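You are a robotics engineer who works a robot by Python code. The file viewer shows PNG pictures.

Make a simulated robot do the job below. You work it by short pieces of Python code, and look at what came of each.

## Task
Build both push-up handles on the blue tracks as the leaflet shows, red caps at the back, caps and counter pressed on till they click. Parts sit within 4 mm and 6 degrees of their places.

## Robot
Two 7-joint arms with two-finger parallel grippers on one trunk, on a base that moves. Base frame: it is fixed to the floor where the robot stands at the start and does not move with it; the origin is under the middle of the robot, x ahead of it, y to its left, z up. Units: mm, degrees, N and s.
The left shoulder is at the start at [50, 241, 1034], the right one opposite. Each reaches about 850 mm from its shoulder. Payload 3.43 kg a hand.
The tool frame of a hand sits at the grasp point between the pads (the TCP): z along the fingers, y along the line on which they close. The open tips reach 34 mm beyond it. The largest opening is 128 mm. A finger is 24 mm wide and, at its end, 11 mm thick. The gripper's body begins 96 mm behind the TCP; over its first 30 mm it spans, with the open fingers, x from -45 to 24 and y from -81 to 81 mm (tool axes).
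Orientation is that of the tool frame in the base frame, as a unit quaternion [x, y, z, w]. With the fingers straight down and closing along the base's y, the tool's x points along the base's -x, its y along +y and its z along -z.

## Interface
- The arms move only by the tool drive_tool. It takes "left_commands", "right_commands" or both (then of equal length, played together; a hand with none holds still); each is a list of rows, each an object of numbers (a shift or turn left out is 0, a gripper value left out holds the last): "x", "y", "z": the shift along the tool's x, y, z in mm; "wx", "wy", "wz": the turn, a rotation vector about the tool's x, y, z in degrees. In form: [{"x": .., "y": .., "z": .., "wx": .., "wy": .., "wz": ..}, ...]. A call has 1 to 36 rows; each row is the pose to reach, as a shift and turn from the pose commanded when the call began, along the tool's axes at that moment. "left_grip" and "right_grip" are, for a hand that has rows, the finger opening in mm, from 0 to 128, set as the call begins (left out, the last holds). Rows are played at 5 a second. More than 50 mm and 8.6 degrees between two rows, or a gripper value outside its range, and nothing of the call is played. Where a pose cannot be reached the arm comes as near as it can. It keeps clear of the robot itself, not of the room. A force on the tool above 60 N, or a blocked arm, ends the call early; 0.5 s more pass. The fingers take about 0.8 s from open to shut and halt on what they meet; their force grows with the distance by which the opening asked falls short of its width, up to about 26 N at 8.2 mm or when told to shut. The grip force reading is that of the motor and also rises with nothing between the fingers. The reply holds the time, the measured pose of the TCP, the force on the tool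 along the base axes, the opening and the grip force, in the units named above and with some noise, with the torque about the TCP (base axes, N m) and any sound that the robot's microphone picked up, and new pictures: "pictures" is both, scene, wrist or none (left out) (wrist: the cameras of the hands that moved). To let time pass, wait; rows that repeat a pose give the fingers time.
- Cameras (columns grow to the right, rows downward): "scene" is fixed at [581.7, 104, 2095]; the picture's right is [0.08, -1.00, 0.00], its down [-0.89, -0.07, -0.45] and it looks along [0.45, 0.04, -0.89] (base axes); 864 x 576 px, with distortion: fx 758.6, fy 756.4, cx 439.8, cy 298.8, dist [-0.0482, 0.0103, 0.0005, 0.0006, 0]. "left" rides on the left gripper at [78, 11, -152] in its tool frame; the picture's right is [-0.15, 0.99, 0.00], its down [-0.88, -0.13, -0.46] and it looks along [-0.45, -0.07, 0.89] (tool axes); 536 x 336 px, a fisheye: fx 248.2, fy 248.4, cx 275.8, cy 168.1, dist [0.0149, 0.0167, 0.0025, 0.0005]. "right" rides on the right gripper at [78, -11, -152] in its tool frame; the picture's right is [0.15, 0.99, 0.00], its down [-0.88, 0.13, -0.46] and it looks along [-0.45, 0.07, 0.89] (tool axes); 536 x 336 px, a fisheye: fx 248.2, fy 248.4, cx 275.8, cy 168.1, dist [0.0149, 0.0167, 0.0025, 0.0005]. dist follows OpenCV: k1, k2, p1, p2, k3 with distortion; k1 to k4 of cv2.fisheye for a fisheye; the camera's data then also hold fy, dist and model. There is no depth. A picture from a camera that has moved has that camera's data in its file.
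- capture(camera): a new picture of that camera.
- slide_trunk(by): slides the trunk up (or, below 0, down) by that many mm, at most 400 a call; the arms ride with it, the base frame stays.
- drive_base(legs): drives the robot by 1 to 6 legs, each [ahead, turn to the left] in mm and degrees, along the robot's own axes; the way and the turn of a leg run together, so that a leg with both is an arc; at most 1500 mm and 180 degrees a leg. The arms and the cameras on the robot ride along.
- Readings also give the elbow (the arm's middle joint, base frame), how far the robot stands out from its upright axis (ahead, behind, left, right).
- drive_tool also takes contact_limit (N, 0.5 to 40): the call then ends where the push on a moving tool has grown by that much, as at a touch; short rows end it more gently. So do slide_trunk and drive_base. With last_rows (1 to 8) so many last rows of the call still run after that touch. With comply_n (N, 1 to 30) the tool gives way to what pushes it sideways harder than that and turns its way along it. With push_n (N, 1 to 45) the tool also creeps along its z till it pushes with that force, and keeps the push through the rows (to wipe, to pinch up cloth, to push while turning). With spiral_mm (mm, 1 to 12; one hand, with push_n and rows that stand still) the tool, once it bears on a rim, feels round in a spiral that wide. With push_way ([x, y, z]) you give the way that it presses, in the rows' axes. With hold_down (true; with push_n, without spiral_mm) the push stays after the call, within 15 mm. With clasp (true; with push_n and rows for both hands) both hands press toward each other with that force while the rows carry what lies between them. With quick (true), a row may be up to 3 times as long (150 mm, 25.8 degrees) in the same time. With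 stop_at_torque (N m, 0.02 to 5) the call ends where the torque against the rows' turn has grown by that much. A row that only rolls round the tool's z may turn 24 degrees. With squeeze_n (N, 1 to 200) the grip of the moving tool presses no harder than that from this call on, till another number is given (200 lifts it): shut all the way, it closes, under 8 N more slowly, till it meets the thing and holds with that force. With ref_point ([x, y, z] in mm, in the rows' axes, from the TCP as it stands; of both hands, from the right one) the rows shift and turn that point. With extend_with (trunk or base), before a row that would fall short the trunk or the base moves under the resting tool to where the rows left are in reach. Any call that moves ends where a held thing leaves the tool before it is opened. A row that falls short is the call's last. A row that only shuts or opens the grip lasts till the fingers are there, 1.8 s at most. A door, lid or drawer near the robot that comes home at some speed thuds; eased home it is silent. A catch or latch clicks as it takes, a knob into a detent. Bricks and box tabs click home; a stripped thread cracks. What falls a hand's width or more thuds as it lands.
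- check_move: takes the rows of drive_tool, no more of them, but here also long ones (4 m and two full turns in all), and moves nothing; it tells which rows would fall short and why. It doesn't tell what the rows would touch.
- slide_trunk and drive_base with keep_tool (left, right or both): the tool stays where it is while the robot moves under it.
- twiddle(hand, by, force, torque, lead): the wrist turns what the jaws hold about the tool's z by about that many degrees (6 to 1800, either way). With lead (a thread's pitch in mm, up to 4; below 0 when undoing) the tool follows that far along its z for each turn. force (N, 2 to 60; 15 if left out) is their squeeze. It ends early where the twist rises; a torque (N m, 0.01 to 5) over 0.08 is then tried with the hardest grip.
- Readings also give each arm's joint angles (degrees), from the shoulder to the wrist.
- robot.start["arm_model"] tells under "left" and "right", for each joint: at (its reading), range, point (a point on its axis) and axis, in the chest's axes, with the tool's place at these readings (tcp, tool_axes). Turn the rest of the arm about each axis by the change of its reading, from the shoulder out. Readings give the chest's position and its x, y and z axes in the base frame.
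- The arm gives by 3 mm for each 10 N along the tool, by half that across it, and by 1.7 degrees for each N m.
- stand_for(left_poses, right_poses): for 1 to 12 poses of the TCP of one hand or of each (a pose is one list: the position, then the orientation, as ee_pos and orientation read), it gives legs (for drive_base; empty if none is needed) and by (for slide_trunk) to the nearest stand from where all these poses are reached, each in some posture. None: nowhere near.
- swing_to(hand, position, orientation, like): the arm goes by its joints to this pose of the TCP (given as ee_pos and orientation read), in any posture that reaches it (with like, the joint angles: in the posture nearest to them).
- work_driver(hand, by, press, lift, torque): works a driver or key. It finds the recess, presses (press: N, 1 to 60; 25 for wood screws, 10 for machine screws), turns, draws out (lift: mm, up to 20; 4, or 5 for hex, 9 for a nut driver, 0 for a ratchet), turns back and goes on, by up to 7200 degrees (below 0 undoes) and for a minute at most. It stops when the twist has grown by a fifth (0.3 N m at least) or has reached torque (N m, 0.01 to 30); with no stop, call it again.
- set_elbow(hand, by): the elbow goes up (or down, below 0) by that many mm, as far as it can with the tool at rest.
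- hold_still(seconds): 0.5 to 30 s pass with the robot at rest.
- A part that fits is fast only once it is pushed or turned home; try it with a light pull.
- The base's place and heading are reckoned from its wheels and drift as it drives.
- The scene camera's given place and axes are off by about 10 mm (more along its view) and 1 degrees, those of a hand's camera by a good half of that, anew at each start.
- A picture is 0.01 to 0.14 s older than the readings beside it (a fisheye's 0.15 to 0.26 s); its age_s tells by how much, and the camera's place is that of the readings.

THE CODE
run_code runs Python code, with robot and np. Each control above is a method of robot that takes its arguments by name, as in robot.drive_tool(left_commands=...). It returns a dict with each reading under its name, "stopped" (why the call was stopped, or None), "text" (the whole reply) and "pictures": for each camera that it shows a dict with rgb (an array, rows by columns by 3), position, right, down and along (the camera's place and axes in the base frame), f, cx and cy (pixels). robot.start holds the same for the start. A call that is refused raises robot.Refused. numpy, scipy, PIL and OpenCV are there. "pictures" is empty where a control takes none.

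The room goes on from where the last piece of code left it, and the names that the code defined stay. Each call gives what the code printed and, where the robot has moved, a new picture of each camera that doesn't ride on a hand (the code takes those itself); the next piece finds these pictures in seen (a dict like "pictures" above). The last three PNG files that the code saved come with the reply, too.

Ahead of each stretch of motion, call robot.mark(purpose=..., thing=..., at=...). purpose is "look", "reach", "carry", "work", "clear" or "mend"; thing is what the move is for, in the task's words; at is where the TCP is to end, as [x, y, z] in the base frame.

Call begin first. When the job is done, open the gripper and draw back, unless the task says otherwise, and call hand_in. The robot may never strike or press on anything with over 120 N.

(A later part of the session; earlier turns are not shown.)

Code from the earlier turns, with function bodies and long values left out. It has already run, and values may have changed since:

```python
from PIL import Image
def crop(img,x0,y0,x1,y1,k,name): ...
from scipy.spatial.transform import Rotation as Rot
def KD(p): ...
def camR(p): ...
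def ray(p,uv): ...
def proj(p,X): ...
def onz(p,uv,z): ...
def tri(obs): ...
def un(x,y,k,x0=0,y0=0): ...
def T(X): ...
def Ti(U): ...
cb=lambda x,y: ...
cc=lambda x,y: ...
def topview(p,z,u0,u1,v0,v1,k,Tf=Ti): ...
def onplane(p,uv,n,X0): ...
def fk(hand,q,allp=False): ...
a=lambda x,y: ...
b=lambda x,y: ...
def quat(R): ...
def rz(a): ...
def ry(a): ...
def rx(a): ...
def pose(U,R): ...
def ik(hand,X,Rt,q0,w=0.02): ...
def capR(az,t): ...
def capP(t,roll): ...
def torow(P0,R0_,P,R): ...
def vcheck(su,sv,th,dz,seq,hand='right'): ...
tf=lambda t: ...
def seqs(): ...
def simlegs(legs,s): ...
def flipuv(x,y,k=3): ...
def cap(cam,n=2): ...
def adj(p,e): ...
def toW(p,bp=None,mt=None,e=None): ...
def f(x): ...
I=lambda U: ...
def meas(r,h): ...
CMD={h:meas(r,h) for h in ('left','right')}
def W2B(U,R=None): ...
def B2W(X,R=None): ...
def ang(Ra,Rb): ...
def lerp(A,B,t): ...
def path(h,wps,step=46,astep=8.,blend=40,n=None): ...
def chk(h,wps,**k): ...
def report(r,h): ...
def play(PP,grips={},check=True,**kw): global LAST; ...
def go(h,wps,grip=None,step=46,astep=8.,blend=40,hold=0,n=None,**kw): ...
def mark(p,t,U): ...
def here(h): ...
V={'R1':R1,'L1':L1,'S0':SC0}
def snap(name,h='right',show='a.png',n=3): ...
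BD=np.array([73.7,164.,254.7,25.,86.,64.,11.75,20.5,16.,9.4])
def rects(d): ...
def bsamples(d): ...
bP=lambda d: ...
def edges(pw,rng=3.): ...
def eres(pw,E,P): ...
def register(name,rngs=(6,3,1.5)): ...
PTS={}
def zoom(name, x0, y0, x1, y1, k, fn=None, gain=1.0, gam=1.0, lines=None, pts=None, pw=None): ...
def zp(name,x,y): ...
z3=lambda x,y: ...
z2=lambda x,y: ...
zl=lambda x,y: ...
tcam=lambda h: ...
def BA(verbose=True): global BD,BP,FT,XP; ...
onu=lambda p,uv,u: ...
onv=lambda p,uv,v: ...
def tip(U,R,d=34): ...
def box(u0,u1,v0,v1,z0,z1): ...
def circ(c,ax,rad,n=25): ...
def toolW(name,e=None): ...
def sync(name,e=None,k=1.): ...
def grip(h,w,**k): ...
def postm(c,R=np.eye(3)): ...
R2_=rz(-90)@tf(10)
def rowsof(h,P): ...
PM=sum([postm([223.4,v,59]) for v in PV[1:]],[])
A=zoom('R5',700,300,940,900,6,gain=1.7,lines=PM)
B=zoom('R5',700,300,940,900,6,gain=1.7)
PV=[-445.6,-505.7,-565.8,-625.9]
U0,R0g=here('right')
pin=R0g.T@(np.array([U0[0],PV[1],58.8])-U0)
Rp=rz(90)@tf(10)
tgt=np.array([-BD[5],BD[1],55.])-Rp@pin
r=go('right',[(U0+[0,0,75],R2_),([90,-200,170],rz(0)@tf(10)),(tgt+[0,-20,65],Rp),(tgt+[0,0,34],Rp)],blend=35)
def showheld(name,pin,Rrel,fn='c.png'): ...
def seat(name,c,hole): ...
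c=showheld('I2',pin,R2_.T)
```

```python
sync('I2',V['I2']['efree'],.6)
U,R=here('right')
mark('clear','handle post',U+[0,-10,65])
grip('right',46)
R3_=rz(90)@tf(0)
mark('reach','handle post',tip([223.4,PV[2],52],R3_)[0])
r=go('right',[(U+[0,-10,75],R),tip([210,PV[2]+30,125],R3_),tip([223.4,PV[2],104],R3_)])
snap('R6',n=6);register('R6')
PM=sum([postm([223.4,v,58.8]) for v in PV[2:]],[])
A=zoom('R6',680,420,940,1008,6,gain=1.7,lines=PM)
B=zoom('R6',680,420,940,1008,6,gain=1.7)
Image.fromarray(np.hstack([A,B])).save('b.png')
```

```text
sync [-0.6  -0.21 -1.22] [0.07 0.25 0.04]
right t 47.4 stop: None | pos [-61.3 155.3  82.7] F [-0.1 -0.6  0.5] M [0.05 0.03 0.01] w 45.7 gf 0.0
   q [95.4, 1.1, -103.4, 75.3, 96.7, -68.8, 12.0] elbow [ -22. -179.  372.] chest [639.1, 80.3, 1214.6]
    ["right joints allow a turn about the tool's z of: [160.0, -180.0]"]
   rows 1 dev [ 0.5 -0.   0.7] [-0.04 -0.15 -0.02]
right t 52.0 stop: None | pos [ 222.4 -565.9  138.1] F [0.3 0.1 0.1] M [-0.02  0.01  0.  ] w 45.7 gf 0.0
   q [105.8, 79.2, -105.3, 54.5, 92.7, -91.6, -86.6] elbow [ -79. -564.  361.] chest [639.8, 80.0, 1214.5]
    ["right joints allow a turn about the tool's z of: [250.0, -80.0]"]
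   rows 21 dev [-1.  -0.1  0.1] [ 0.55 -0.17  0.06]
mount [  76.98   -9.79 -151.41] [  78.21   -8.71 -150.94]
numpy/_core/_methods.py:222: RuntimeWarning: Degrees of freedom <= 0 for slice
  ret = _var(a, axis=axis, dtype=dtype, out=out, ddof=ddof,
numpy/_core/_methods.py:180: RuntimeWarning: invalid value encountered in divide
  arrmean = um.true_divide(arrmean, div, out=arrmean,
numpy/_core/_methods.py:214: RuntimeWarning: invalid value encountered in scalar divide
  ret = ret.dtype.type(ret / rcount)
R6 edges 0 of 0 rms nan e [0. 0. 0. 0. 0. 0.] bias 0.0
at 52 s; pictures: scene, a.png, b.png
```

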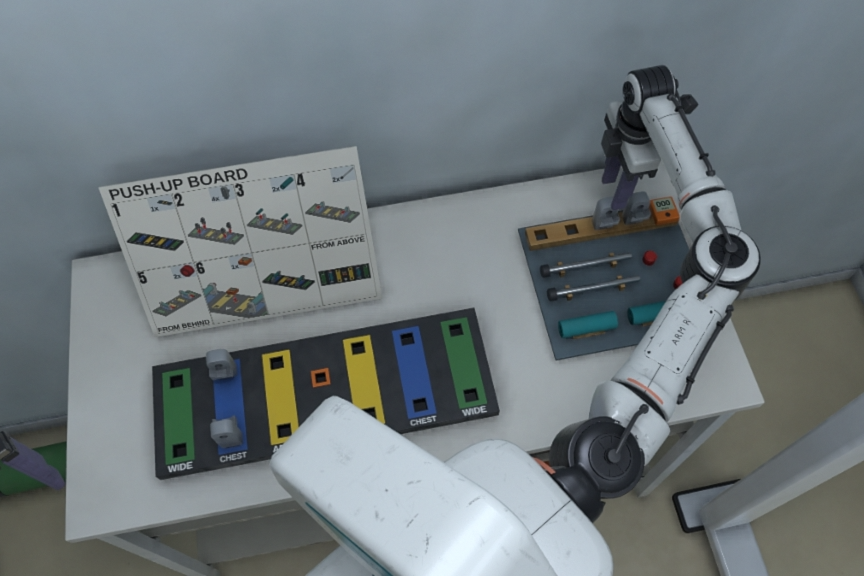

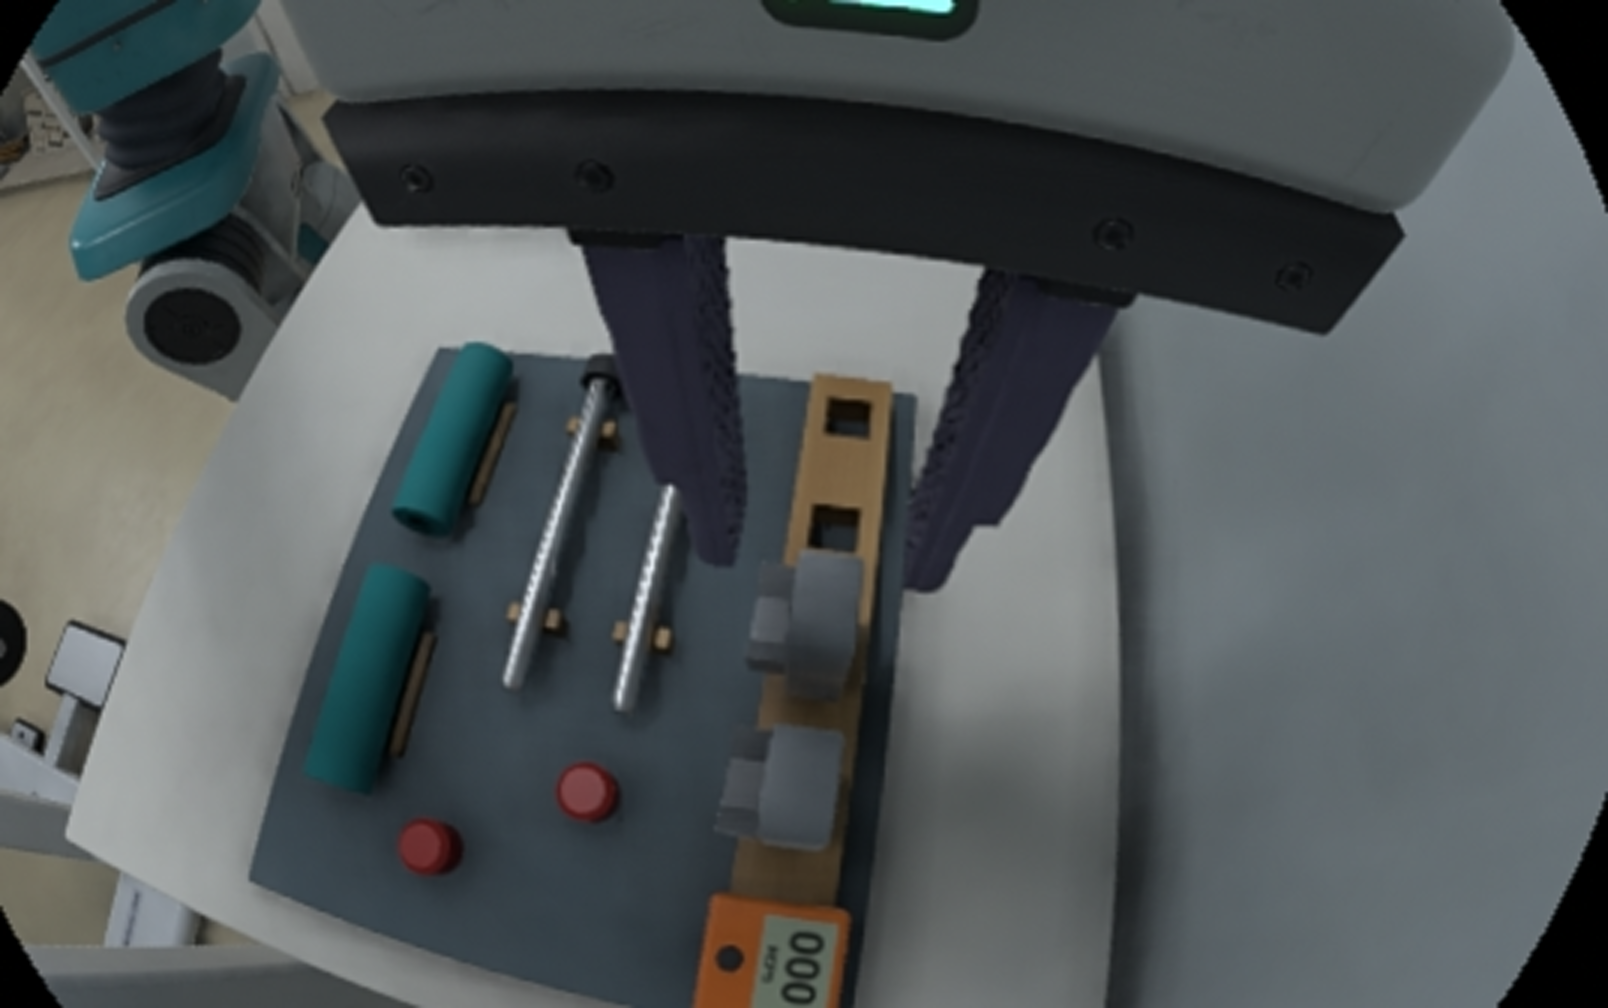

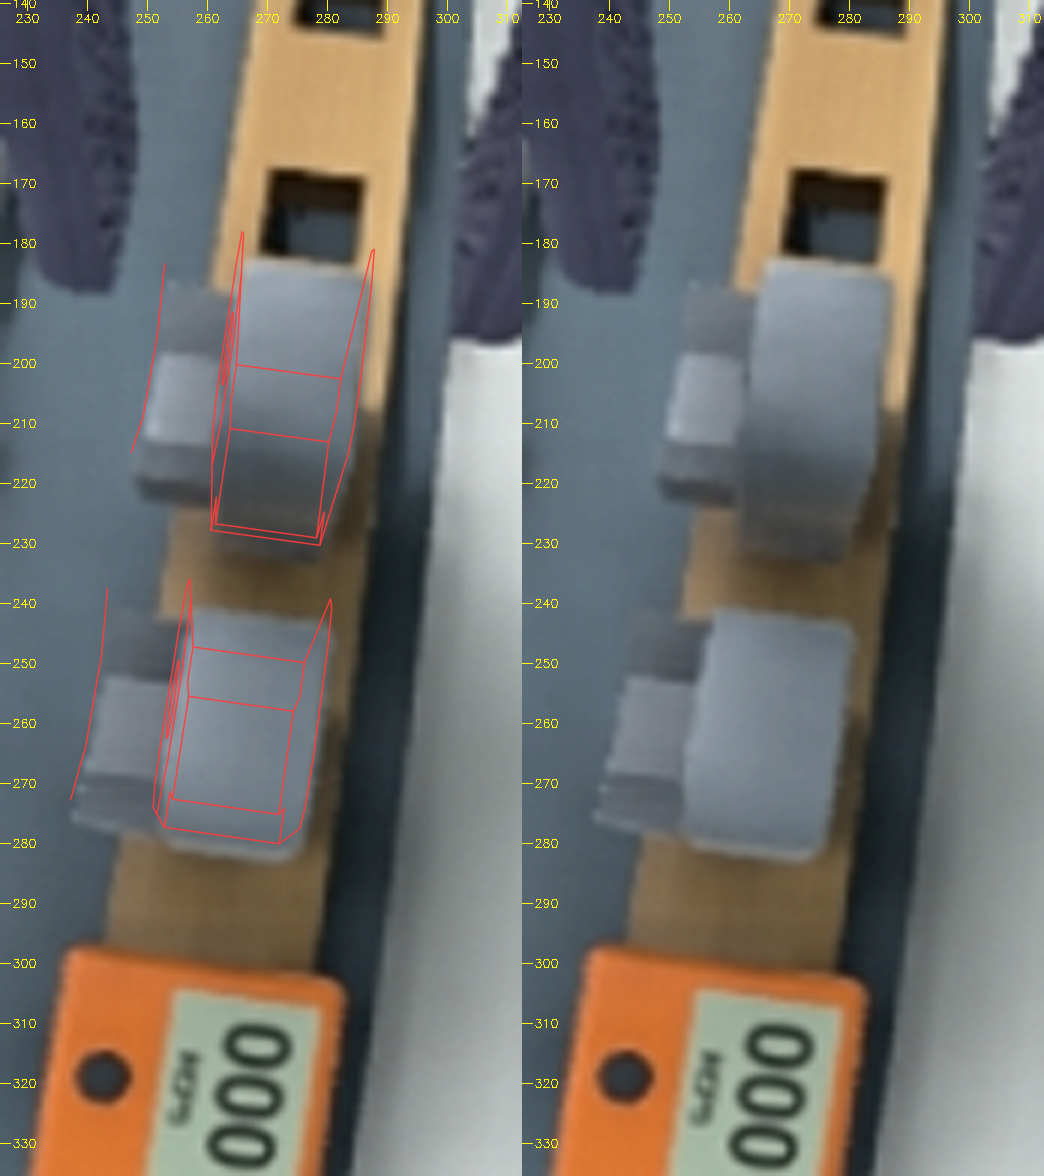

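```python
del V['R6']['E']
for k,a_ in dict(trayBL=(917,395),trayFL=(438,347),trayFR=(249,880),tabFR=(66,834),sock0=(872,400),sock1=(869,438),sock2=(825,433),sock3=(828,396)).items(): PTS[k].append(('R6',flipuv(*a_)))
for k,a_ in dict(trayBL=(665,897),trayFL=(1410,922),trayFR=(1262,362),tabFR=(1412,384),sock0=(750,828),sock1=(761,759),sock2=(831,766),sock3=(824,835)).items(): PTS[k].append(('G2',flipuv(*a_)))
BA()
print(toolW('R6'),here('right'))
```

```text
BP [1020.86  359.45  866.35   17.71] [0.32 0.36 1.52 0.05] 
BD [ 72.1  160.12 248.17  23.88  82.8   62.49  11.58  19.97  15.04   9.18] 0.07 
right [ 11.36  -5.47 -11.27  -0.51   0.37   0.21] [0.25 0.94 1.2  0.05 0.05 0.05] 
left [-2.55  0.85 10.11 -0.35 -0.18 -0.38] 
scene [ 11.66 -11.62   6.05   0.03  -1.42  -1.47] FT [11.71 32.41  1.11  0.03]
R1 [ 0.27  0.3   0.7   0.06 -0.13 -0.12]
L1 [ 0.58  0.01  0.09 -0.    0.07  0.05]
S0 [-0.08  0.07 -0.11  0.01 -0.   -0.01]
R2 [ 1.77  0.72 -2.46  0.33  0.25 -0.12]
R3 [ 0.86  0.5  -0.19 -0.    0.12  0.12]
R4 [-0.19  0.31 -0.14 -0.02 -0.01  0.01]
G1 [-0.03 -0.91  0.45  0.02 -0.1  -0.04]
H1 [ 0.47 -0.77  0.51 -0.06  0.04  0.03]
S1 [ 0.09 -0.08  0.12 -0.01 -0.01  0.  ]
I1 [-0.9  -0.66  1.14 -0.05 -0.09 -0.05]
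R5 [ 0.18  0.67  0.76 -0.09  0.12  0.01]
G2 [ 0.33  0.75  0.79 -0.08  0.07  0.09]
H2 [ 0.45 -0.6  -1.32  0.09  0.03  0.01]
I2 [-0.14 -1.47 -0.03 -0.01  0.01  0.01]
R6 [ 0.18  1.55 -0.45 -0.26  0.06  0.12]
h1 [ 213.03 -446.36   58.04] [0.2, 0.4, 0.4]
h2 [ 212.82 -506.63   58.66] [0.1, 0.1, 0.2]
h3 [ 211.69 -565.64   60.79] [0.2, 0.2, 0.2]
h4 [ 214.13 -628.15   57.21] [0.2, 0.1, 0.2]
trayBL [ 258.95 -411.02  -19.87] [0.4, 0.4, 0.4, 1.1, 0.4, 0.6, 0.2, 0.5, 0.4]
rackFL [ 203.09 -421.32  -13.41] [0.2, 0.4, 0.6]
trayFL [ -21.4  -411.86  -18.92] [0.2, 1.5, 0.2, 0.7, 0.3, 0.4, 0.1]
tabBR [ 366.49 -748.    -24.02] [0.5, 0.6, 0.1]
trayFR [ -20.37 -721.82  -18.2 ] [0.2, 0.3, 0.5, 0.5]
tabFR [-167.1  -748.8   -26.08] [0.6, 0.5, 0.4, 0.5]
sock0 [ 234.98 -434.29    0.82] [0.9, 0.2, 0.3, 0.4]
sock1 [ 235.22 -456.68    0.2 ] [0.6, 0.4, 0.2, 0.1]
sock2 [ 213.38 -457.41    0.81] [0.1, 0.3, 0.3, 0.0]
sock3 [ 212.85 -435.14    0.95] [0.5, 0.0, 0.3, 0.1]
(array([ 220.73, -564.28,  138.5 ]), array([[ 0.  , -1.  ,  0.  ],
       [-1.  , -0.  ,  0.01],
       [-0.01, -0.  , -1.  ]])) (array([ 223.73, -566.31,  137.75]), array([[ 0., -1.,  0.],
       [-1., -0.,  0.],
       [-0., -0., -1.]]))
at 52 s; pictures: none, as the robot has not moved
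```

```python
PV=[-446.1,-506.3,-566.5,-626.7]
sync('R6')
r=go('right',[tip([223.8,PV[2],52],R3_)],step=22)
r=grip('right',0)
assert 20<r['right_width']<23.5
snap('G3',show='b.png',n=6)
U0,R0g=here('right');pin=R0g.T@(np.array([U0[0],PV[2],58.3])-U0);print(U0,pin)
tgt=np.array([BD[5],-BD[1],55.])-R3_@pin
mark('carry','handle post',tgt)
r=go('right',[(U0+[0,0,65],R3_),(tgt+[5,-15,65],R3_),(tgt+[0,0,34],R3_)],blend=35)
snap('H3',n=6);register('H3')
c=showheld('H3',pin,R3_.T)
```

```text
sync [-2.99  2.03  0.74] [ 0.49 -0.04  0.04]
right t 53.4 stop: None | pos [ 227.7 -569.2   84.9] F [-0.5 -0.7  0.3] M [-0.    0.03  0.  ] w 45.7 gf 0.0
   q [97.5, 78.0, -106.6, 52.9, 96.3, -83.5, -87.2] elbow [ -74. -565.  353.] chest [639.7, 80.1, 1214.5]
    ["right joints allow a turn about the tool's z of: [260.0, -80.0]"]
   rows 5 dev [ 3.9 -2.7 -1.1] [-0.51 -0.09  0.11]
right t 54.1 stop: None | pos [ 226.9 -570.3   84.9] F [-1.7  1.1  0.3] M [0.03 0.14 0.02] w 21.6 gf 26.4
   q [97.4, 77.9, -106.6, 52.6, 96.4, -83.7, -87.3] elbow [ -71. -560.  352.] chest [639.6, 80.0, 1214.5]
    ["right joints allow a turn about the tool's z of: [260.0, -80.0]"]
   rows 1 dev [ 2.4 -3.3 -0.8] [-0.54  0.12  0.09]
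mount [  74.82  -10.58 -151.39] [  76.27  -12.8  -151.25]
[ 225.05 -567.69   85.62] [-1.29 -0.   27.32]
right t 57.4 stop: None | pos [  63.6 -161.6  113.4] F [-0.6 -0.  -0.2] M [ 0.01 -0.   -0.03] w 21.5 gf 26.1
   q [103.9, 53.1, -106.9, 107.2, 96.0, -82.3, -9.1] elbow [  -2. -453.  387.] chest [639.5, 79.6, 1211.8]
    ["right joints allow a turn about the tool's z of: [180.0, -160.0]"]
   rows 14 dev [ 1.1 -0.1 -2.9] [-0.21 -0.3   0.11]
mount [  76.91  -11.54 -152.26] [  76.57  -11.93 -150.24]
H3 edges 224 of 225 rms 0.17 e [-0.55 -1.13 -0.58  0.26  0.13  0.09] bias 0.25
held at [  64.32 -161.94   85.8 ] [-0.61 -0.18  0.08]
at 57 s; pictures: scene, b.png, a.png, c.png
```

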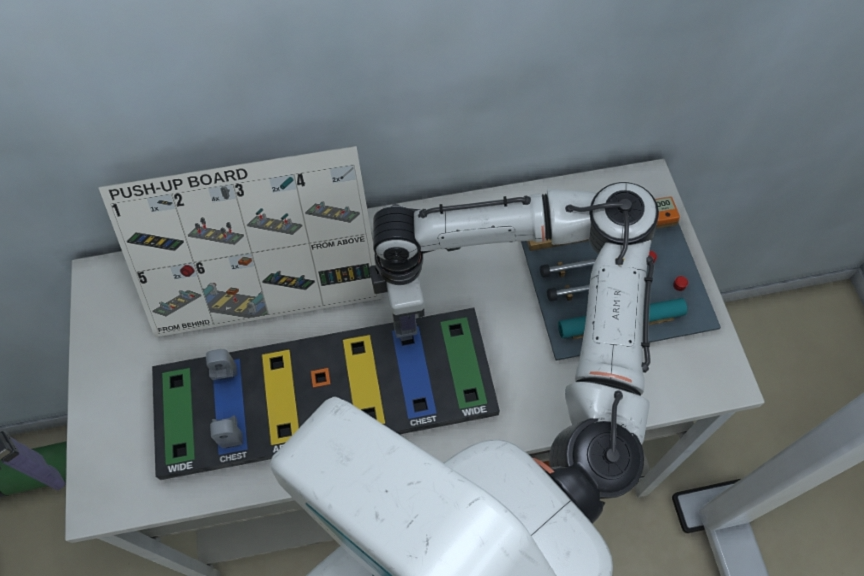

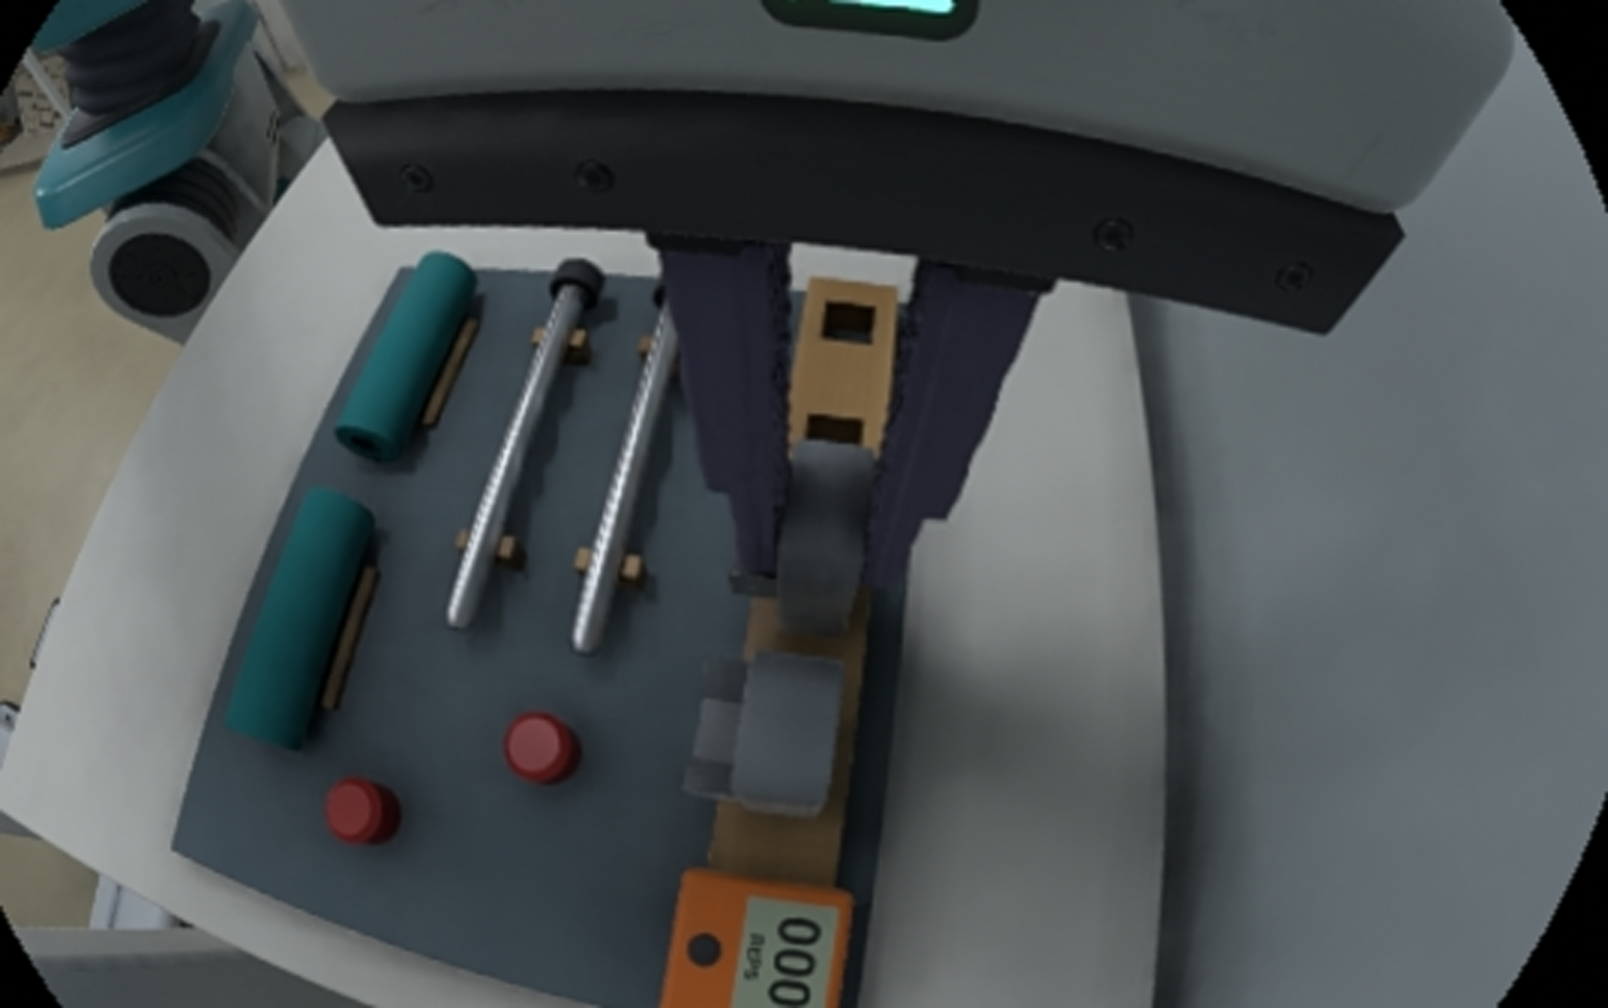

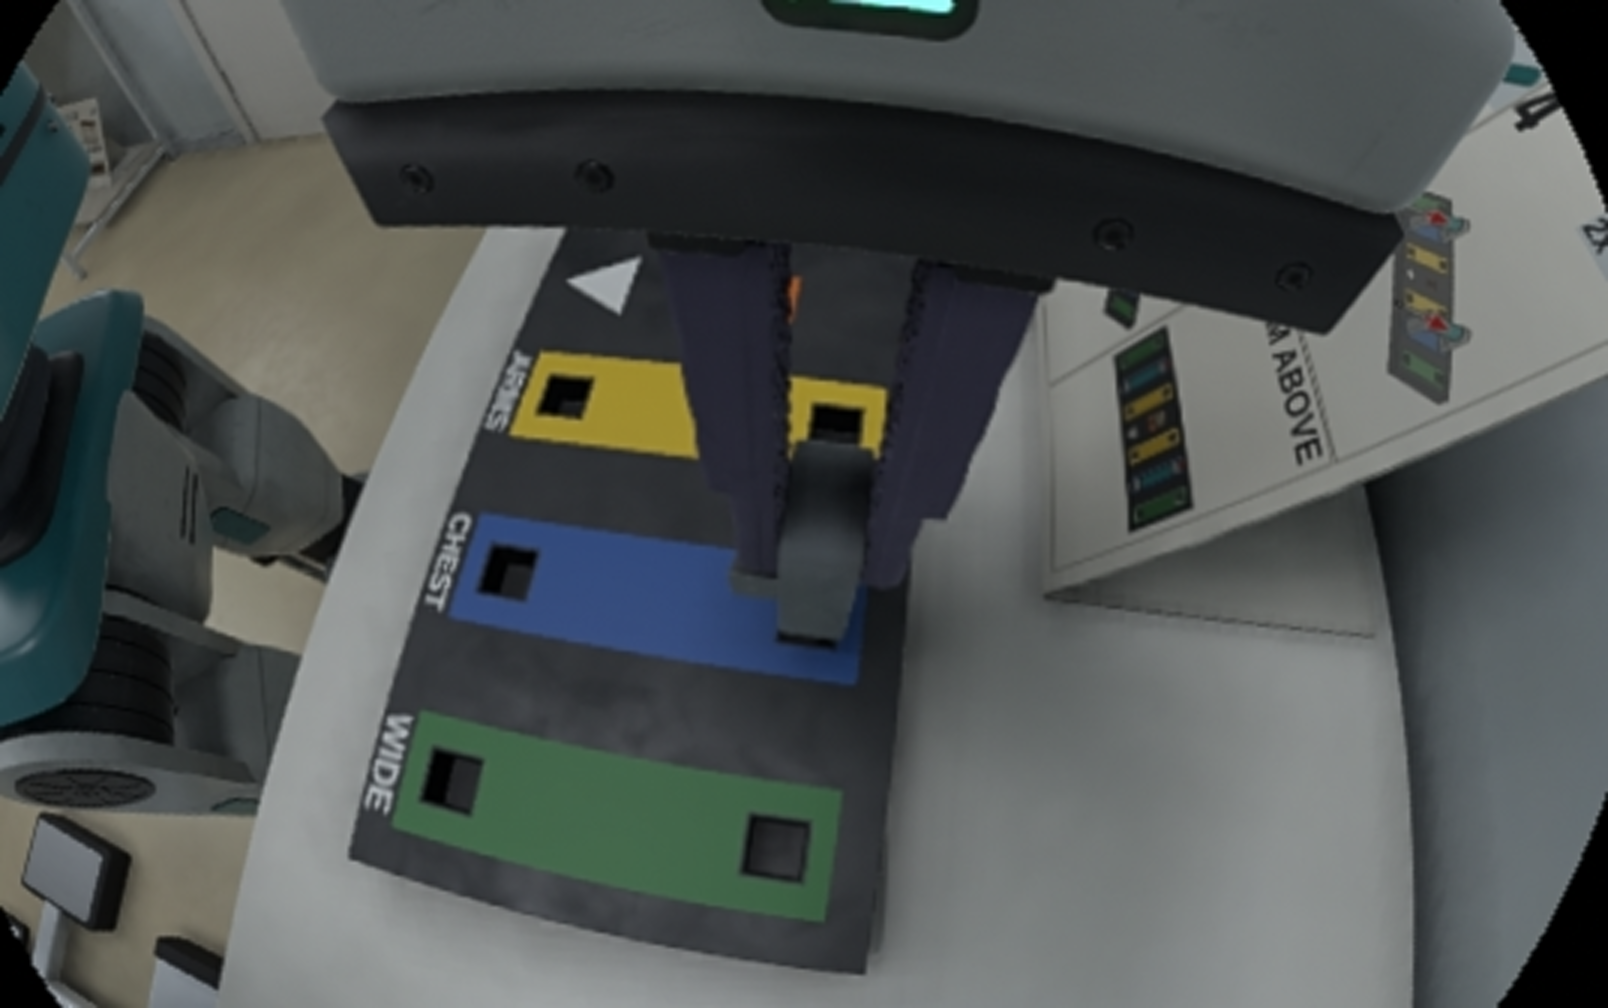

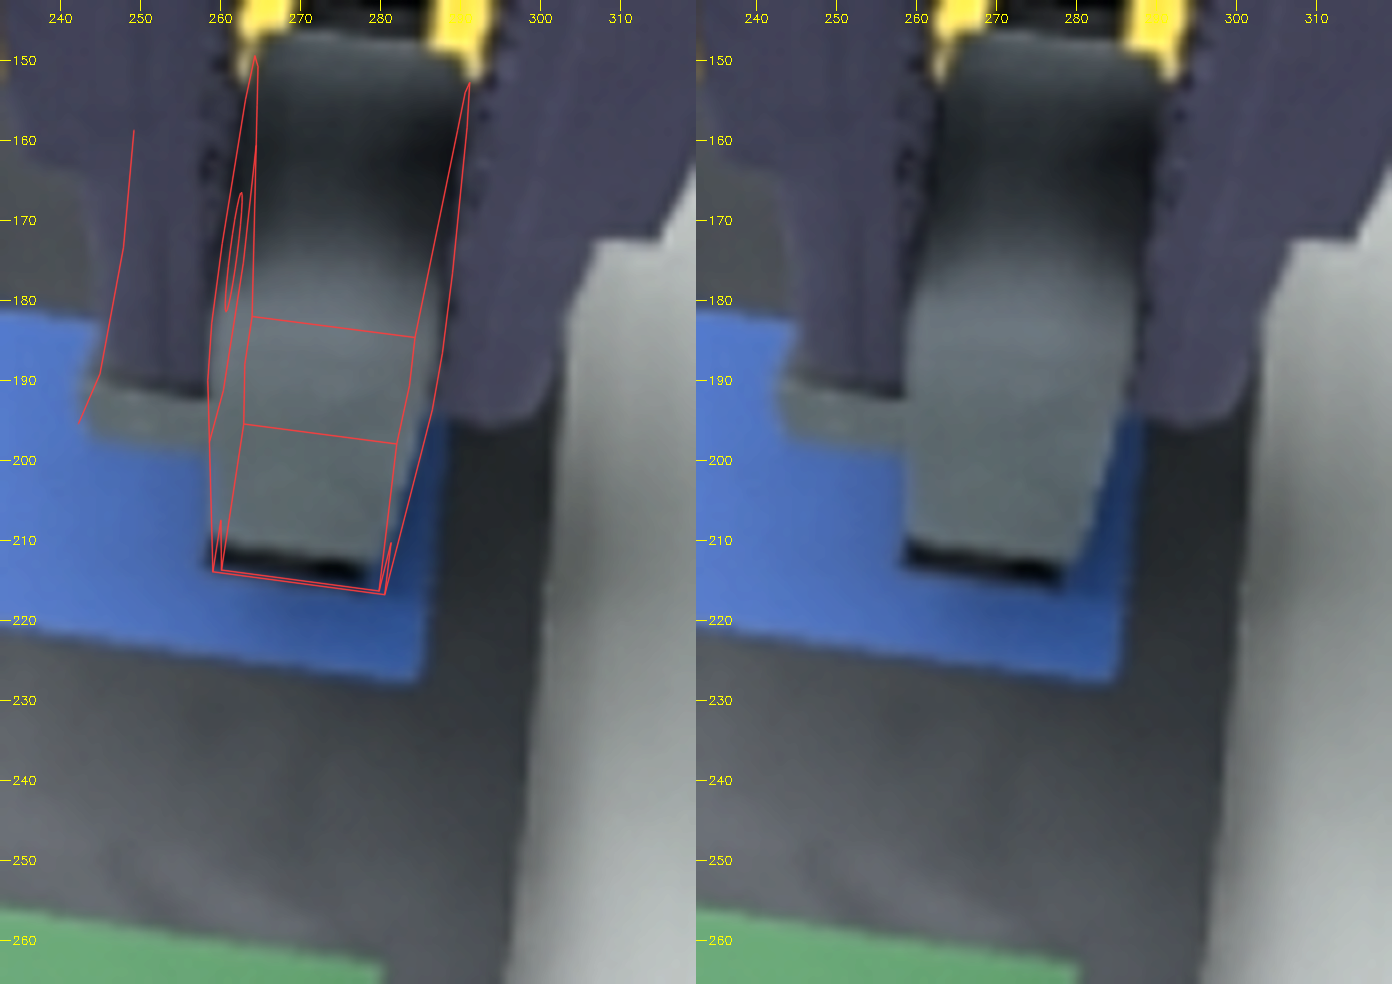

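```python
pin=pin+[-3.4,0,0]
ok=seat('H3',c+[-.2,3.4,0],(BD[5],-BD[1]))
snap('I3');register('I3');c=showheld('I3',pin,R3_.T)
```

```text
sync [ 1.52 -1.5  -2.61] [-0.56 -0.12  0.05]
right t 60.7 stop: stopped in row 14 (right hand): the force on the tool changed by as much as was asked; the commanded pose now lies on the row's line, as far along as the tool got | pos [  62.3 -163.6   82. ] F [-0.4 -0.7  1.4] M [-0.06 -0.04 -0.02] w 21.5 gf 25.8
   q [100.1, 53.2, -107.9, 107.5, 92.5, -79.1, -8.3] elbow [  -1. -451.  374.] chest [639.3, 79.5, 1211.7]
    ["right joints allow a turn about the tool's z of: [180.0, -160.0]", "stopped in row 14 (right hand): the force on the tool changed by as much as was asked; the commanded pose now lies on the row's line, as far along as the tool got"]
   rows 14 dev [-0.2  1.   7.7] [ 0.21 -0.25  0.04]
went 31.503273189578294 of 30.80342461143512
mount [  77.02  -11.38 -151.09] [  77.13  -11.31 -151.51]
I3 edges 223 of 229 rms 0.18 e [-0.01 -0.89  0.12  0.11  0.04  0.03] bias 0.27
held at [  62.5  -159.49   53.06] [-0.54 -0.37  0.08]
at 61 s; pictures: scene, a.png, c.png
```

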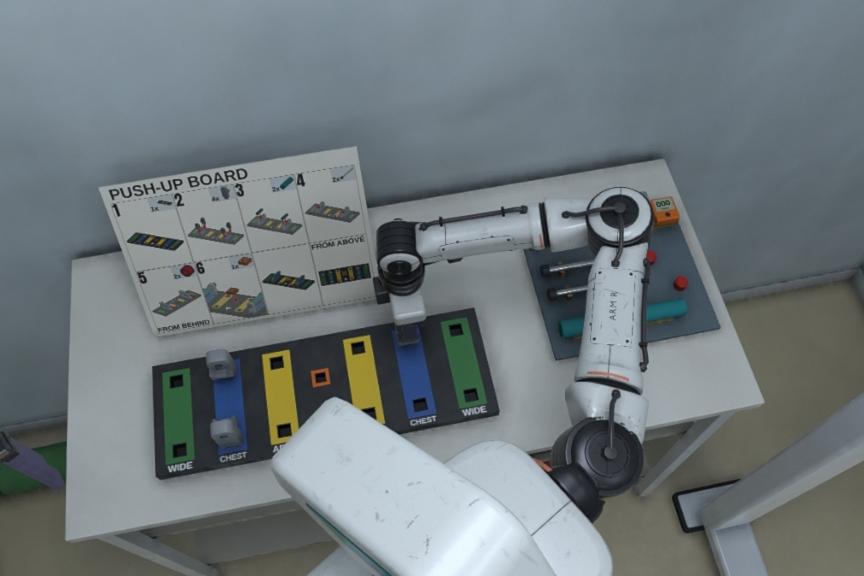

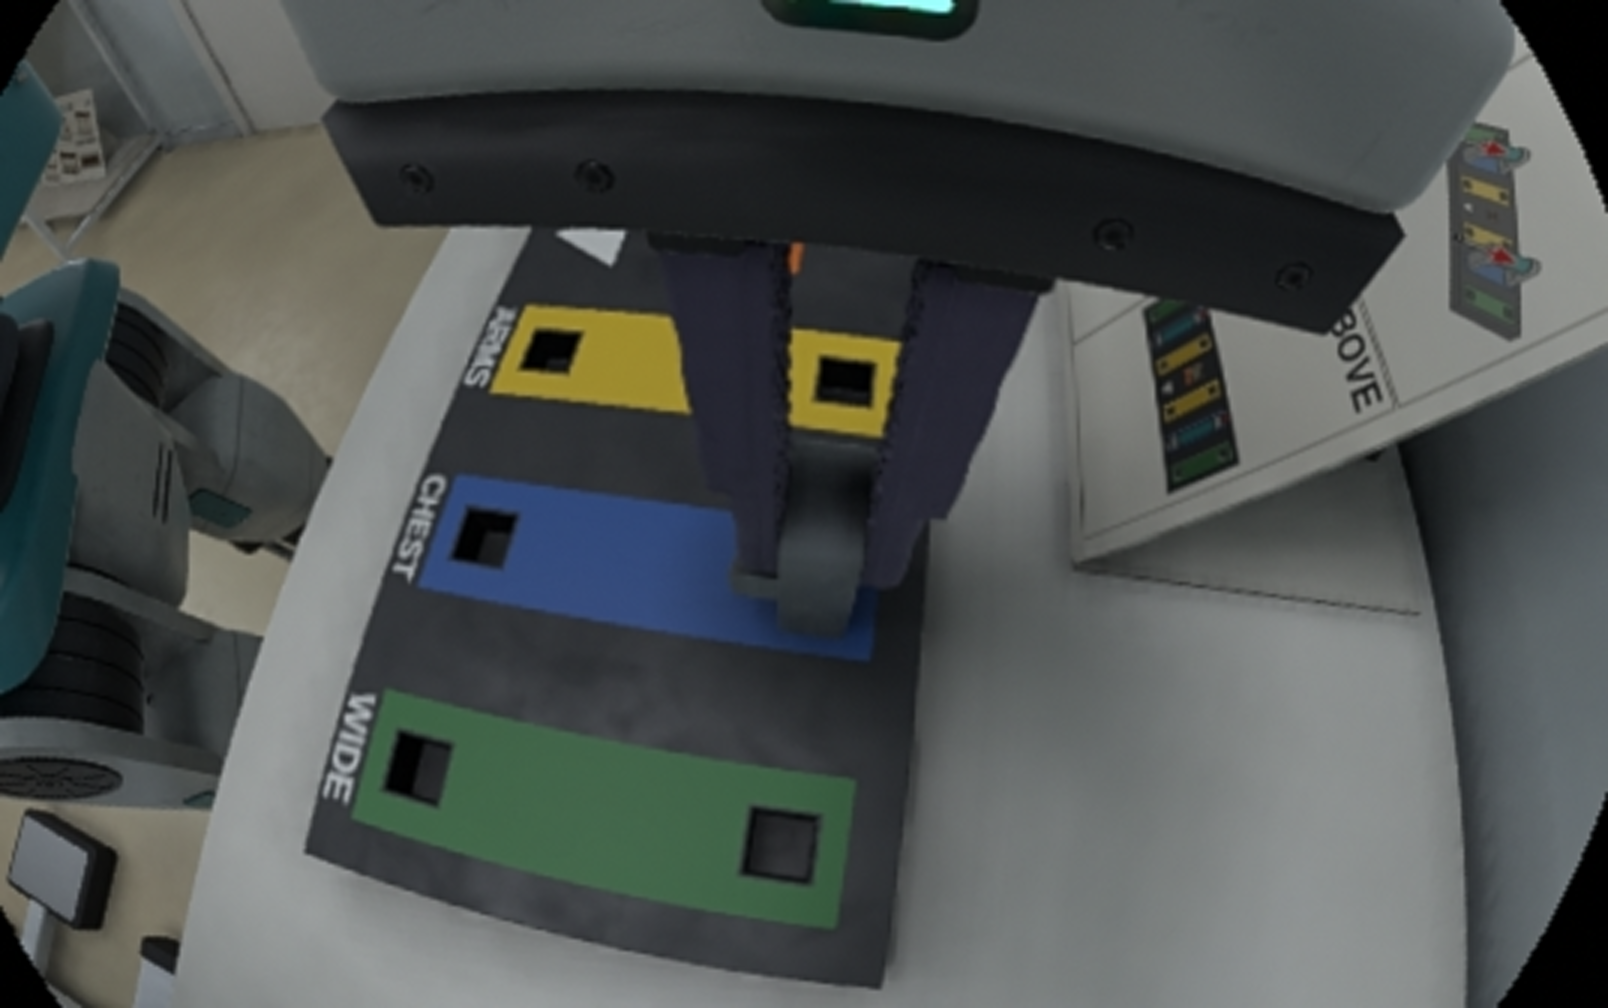

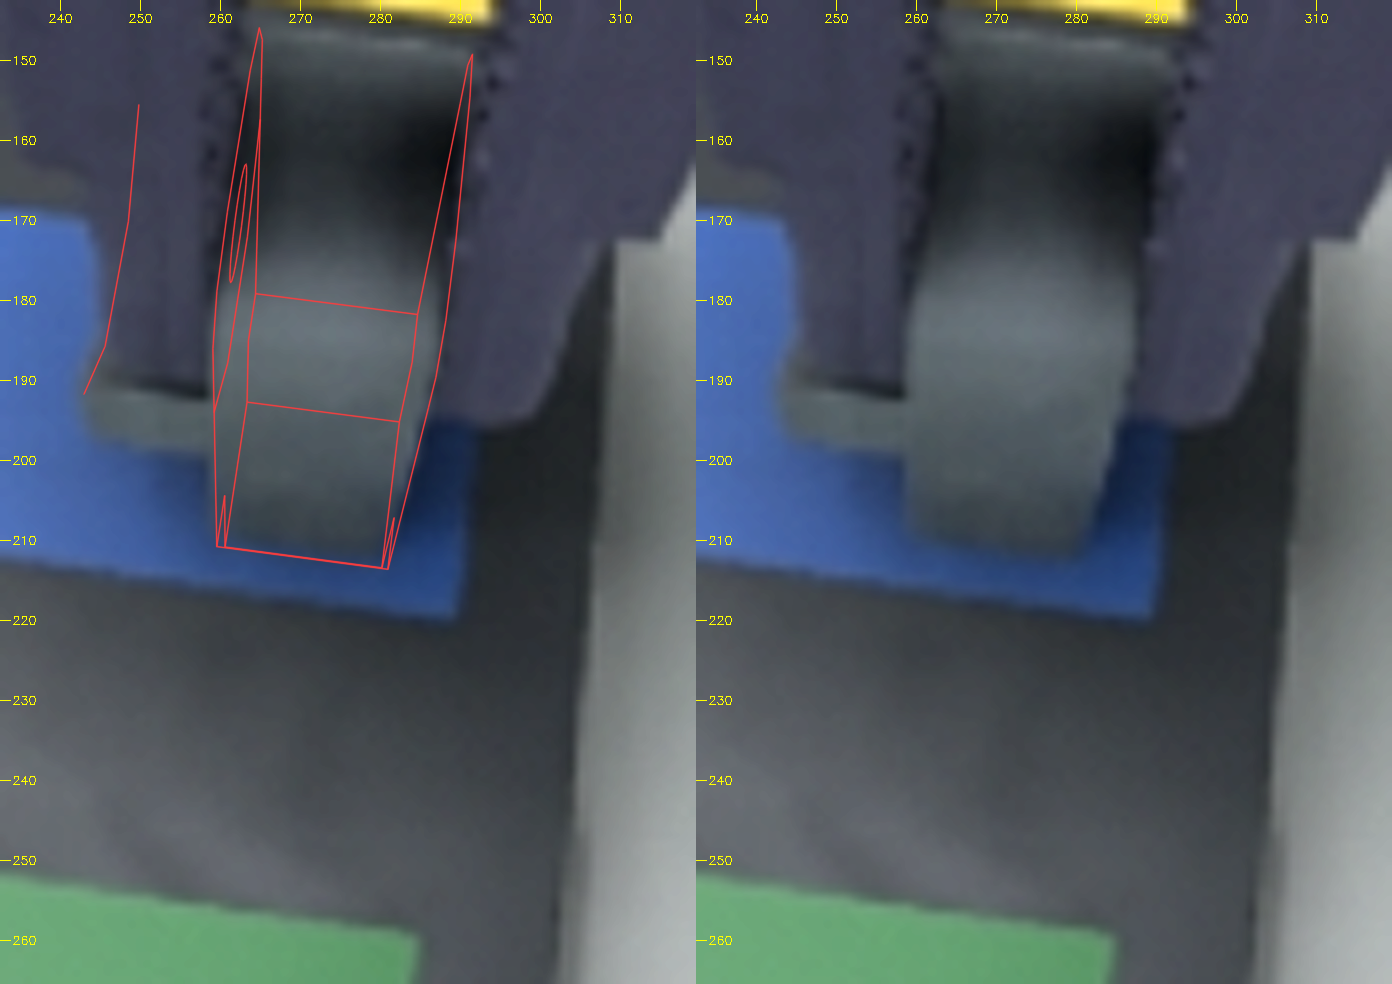

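```python
def path(h,wps,step=46,astep=8.,blend=40,n=None):
    P=[CMD[h]]+[W2B(u,R) for u,R in wps]
    ln=lambda A,B:max(np.linalg.norm(A[0]-B[0]),ang(A[1],B[1])*step/astep,1e-6)
    D=[P[0]];cur=P[0]
    for i in range(1,len(P)):
        if i<len(P)-1:
            a=lerp(P[i],P[i-1],min(.48,blend/ln(P[i],P[i-1])));b=lerp(P[i],P[i+1],min(.48,blend/ln(P[i],P[i+1])))
            D+=[lerp(cur,a,t) for t in np.linspace(0,1,11)[1:]]
            D+=[lerp(lerp(a,P[i],t),lerp(P[i],b,t),t) for t in np.linspace(0,1,11)[1:]];cur=b
        else: D+=[lerp(cur,P[i],t) for t in np.linspace(0,1,11)[1:]]
    s=np.r_[0,np.cumsum([ln(D[i],D[i+1]) for i in range(len(D)-1)])]
    def prof(m):
        i=np.arange(m);return np.minimum(1,np.maximum(2/step,np.minimum((i+1)/2.5,((m-i)/4.8)**1.7)))
    m=1
    while prof(m).sum()*step<s[-1]: m+=1
    if n: m=max(m,n)
    v=prof(m);ss=np.cumsum(v)/v.sum()*s[-1];out=[]
    for t in ss:
        j=min(np.searchsorted(s,t),len(s)-1);out.append(lerp(D[j-1],D[j],min(1,(t-s[j-1])/(s[j]-s[j-1]))))
    return out
U,R=here('right')
mark('clear','handle post',U+[0,0,65])
grip('right',46)
R4_=rz(-90)@tf(6)
mark('reach','handle post',tip([223.8,PV[3],52],R4_)[0])
r=go('right',[(U+[0,0,72],R),([140,-400,165],rz(0)@tf(3)),tip([223.8,PV[3]+5,108],R4_)])
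snap('R7',n=6)
PM=postm([223.8,PV[3],58.5])
A=zoom('R7',680,420,940,1008,6,gain=1.7,lines=PM)
B=zoom('R7',680,420,940,1008,6,gain=1.7)
Image.fromarray(np.hstack([A,B])).save('b.png');print(toolW('R7'),here('right'))
```

```text
right t 61.4 stop: None | pos [  62.3 -163.5   81.9] F [-0.4  0.   0.4] M [-0.01  0.01 -0.02] w 45.7 gf 0.1
   q [100.1, 53.2, -107.9, 107.6, 92.5, -79.1, -8.3] elbow [  -1. -451.  374.] chest [639.5, 79.6, 1211.7]
    ["right joints allow a turn about the tool's z of: [180.0, -160.0]"]
   rows 1 dev [-0.2 -0.1  0.3] [0. 0. 0.]
right t 67.3 stop: None | pos [ 223.8 -618.1  139.8] F [ 0.7  0.7 -0.5] M [-0.02  0.03 -0.01] w 45.7 gf 0.0
   q [105.0, 78.4, -104.8, 47.9, 86.6, -91.8, 87.7] elbow [ -76. -563.  362.] chest [640.9, 79.8, 1214.4]
    ["right joints allow a turn about the tool's z of: [80.0, -260.0]"]
   rows 28 dev [-0.   0.1 -2. ] [ 0.36  0.13 -0.12]
mount [  78.21  -13.73 -152.19] [  77.75  -13.41 -151.24]
(array([ 221.43, -617.44,  139.86]), array([[ 0. ,  1. , -0. ],
       [ 1. , -0. , -0.1],
       [-0.1, -0. , -1. ]])) (array([ 223.78, -618.13,  141.16]), array([[ 0.  ,  1.  , -0.  ],
       [ 0.99, -0.  , -0.1 ],
       [-0.1 , -0.  , -0.99]]))
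at 67 s; pictures: scene, a.png, b.png
```

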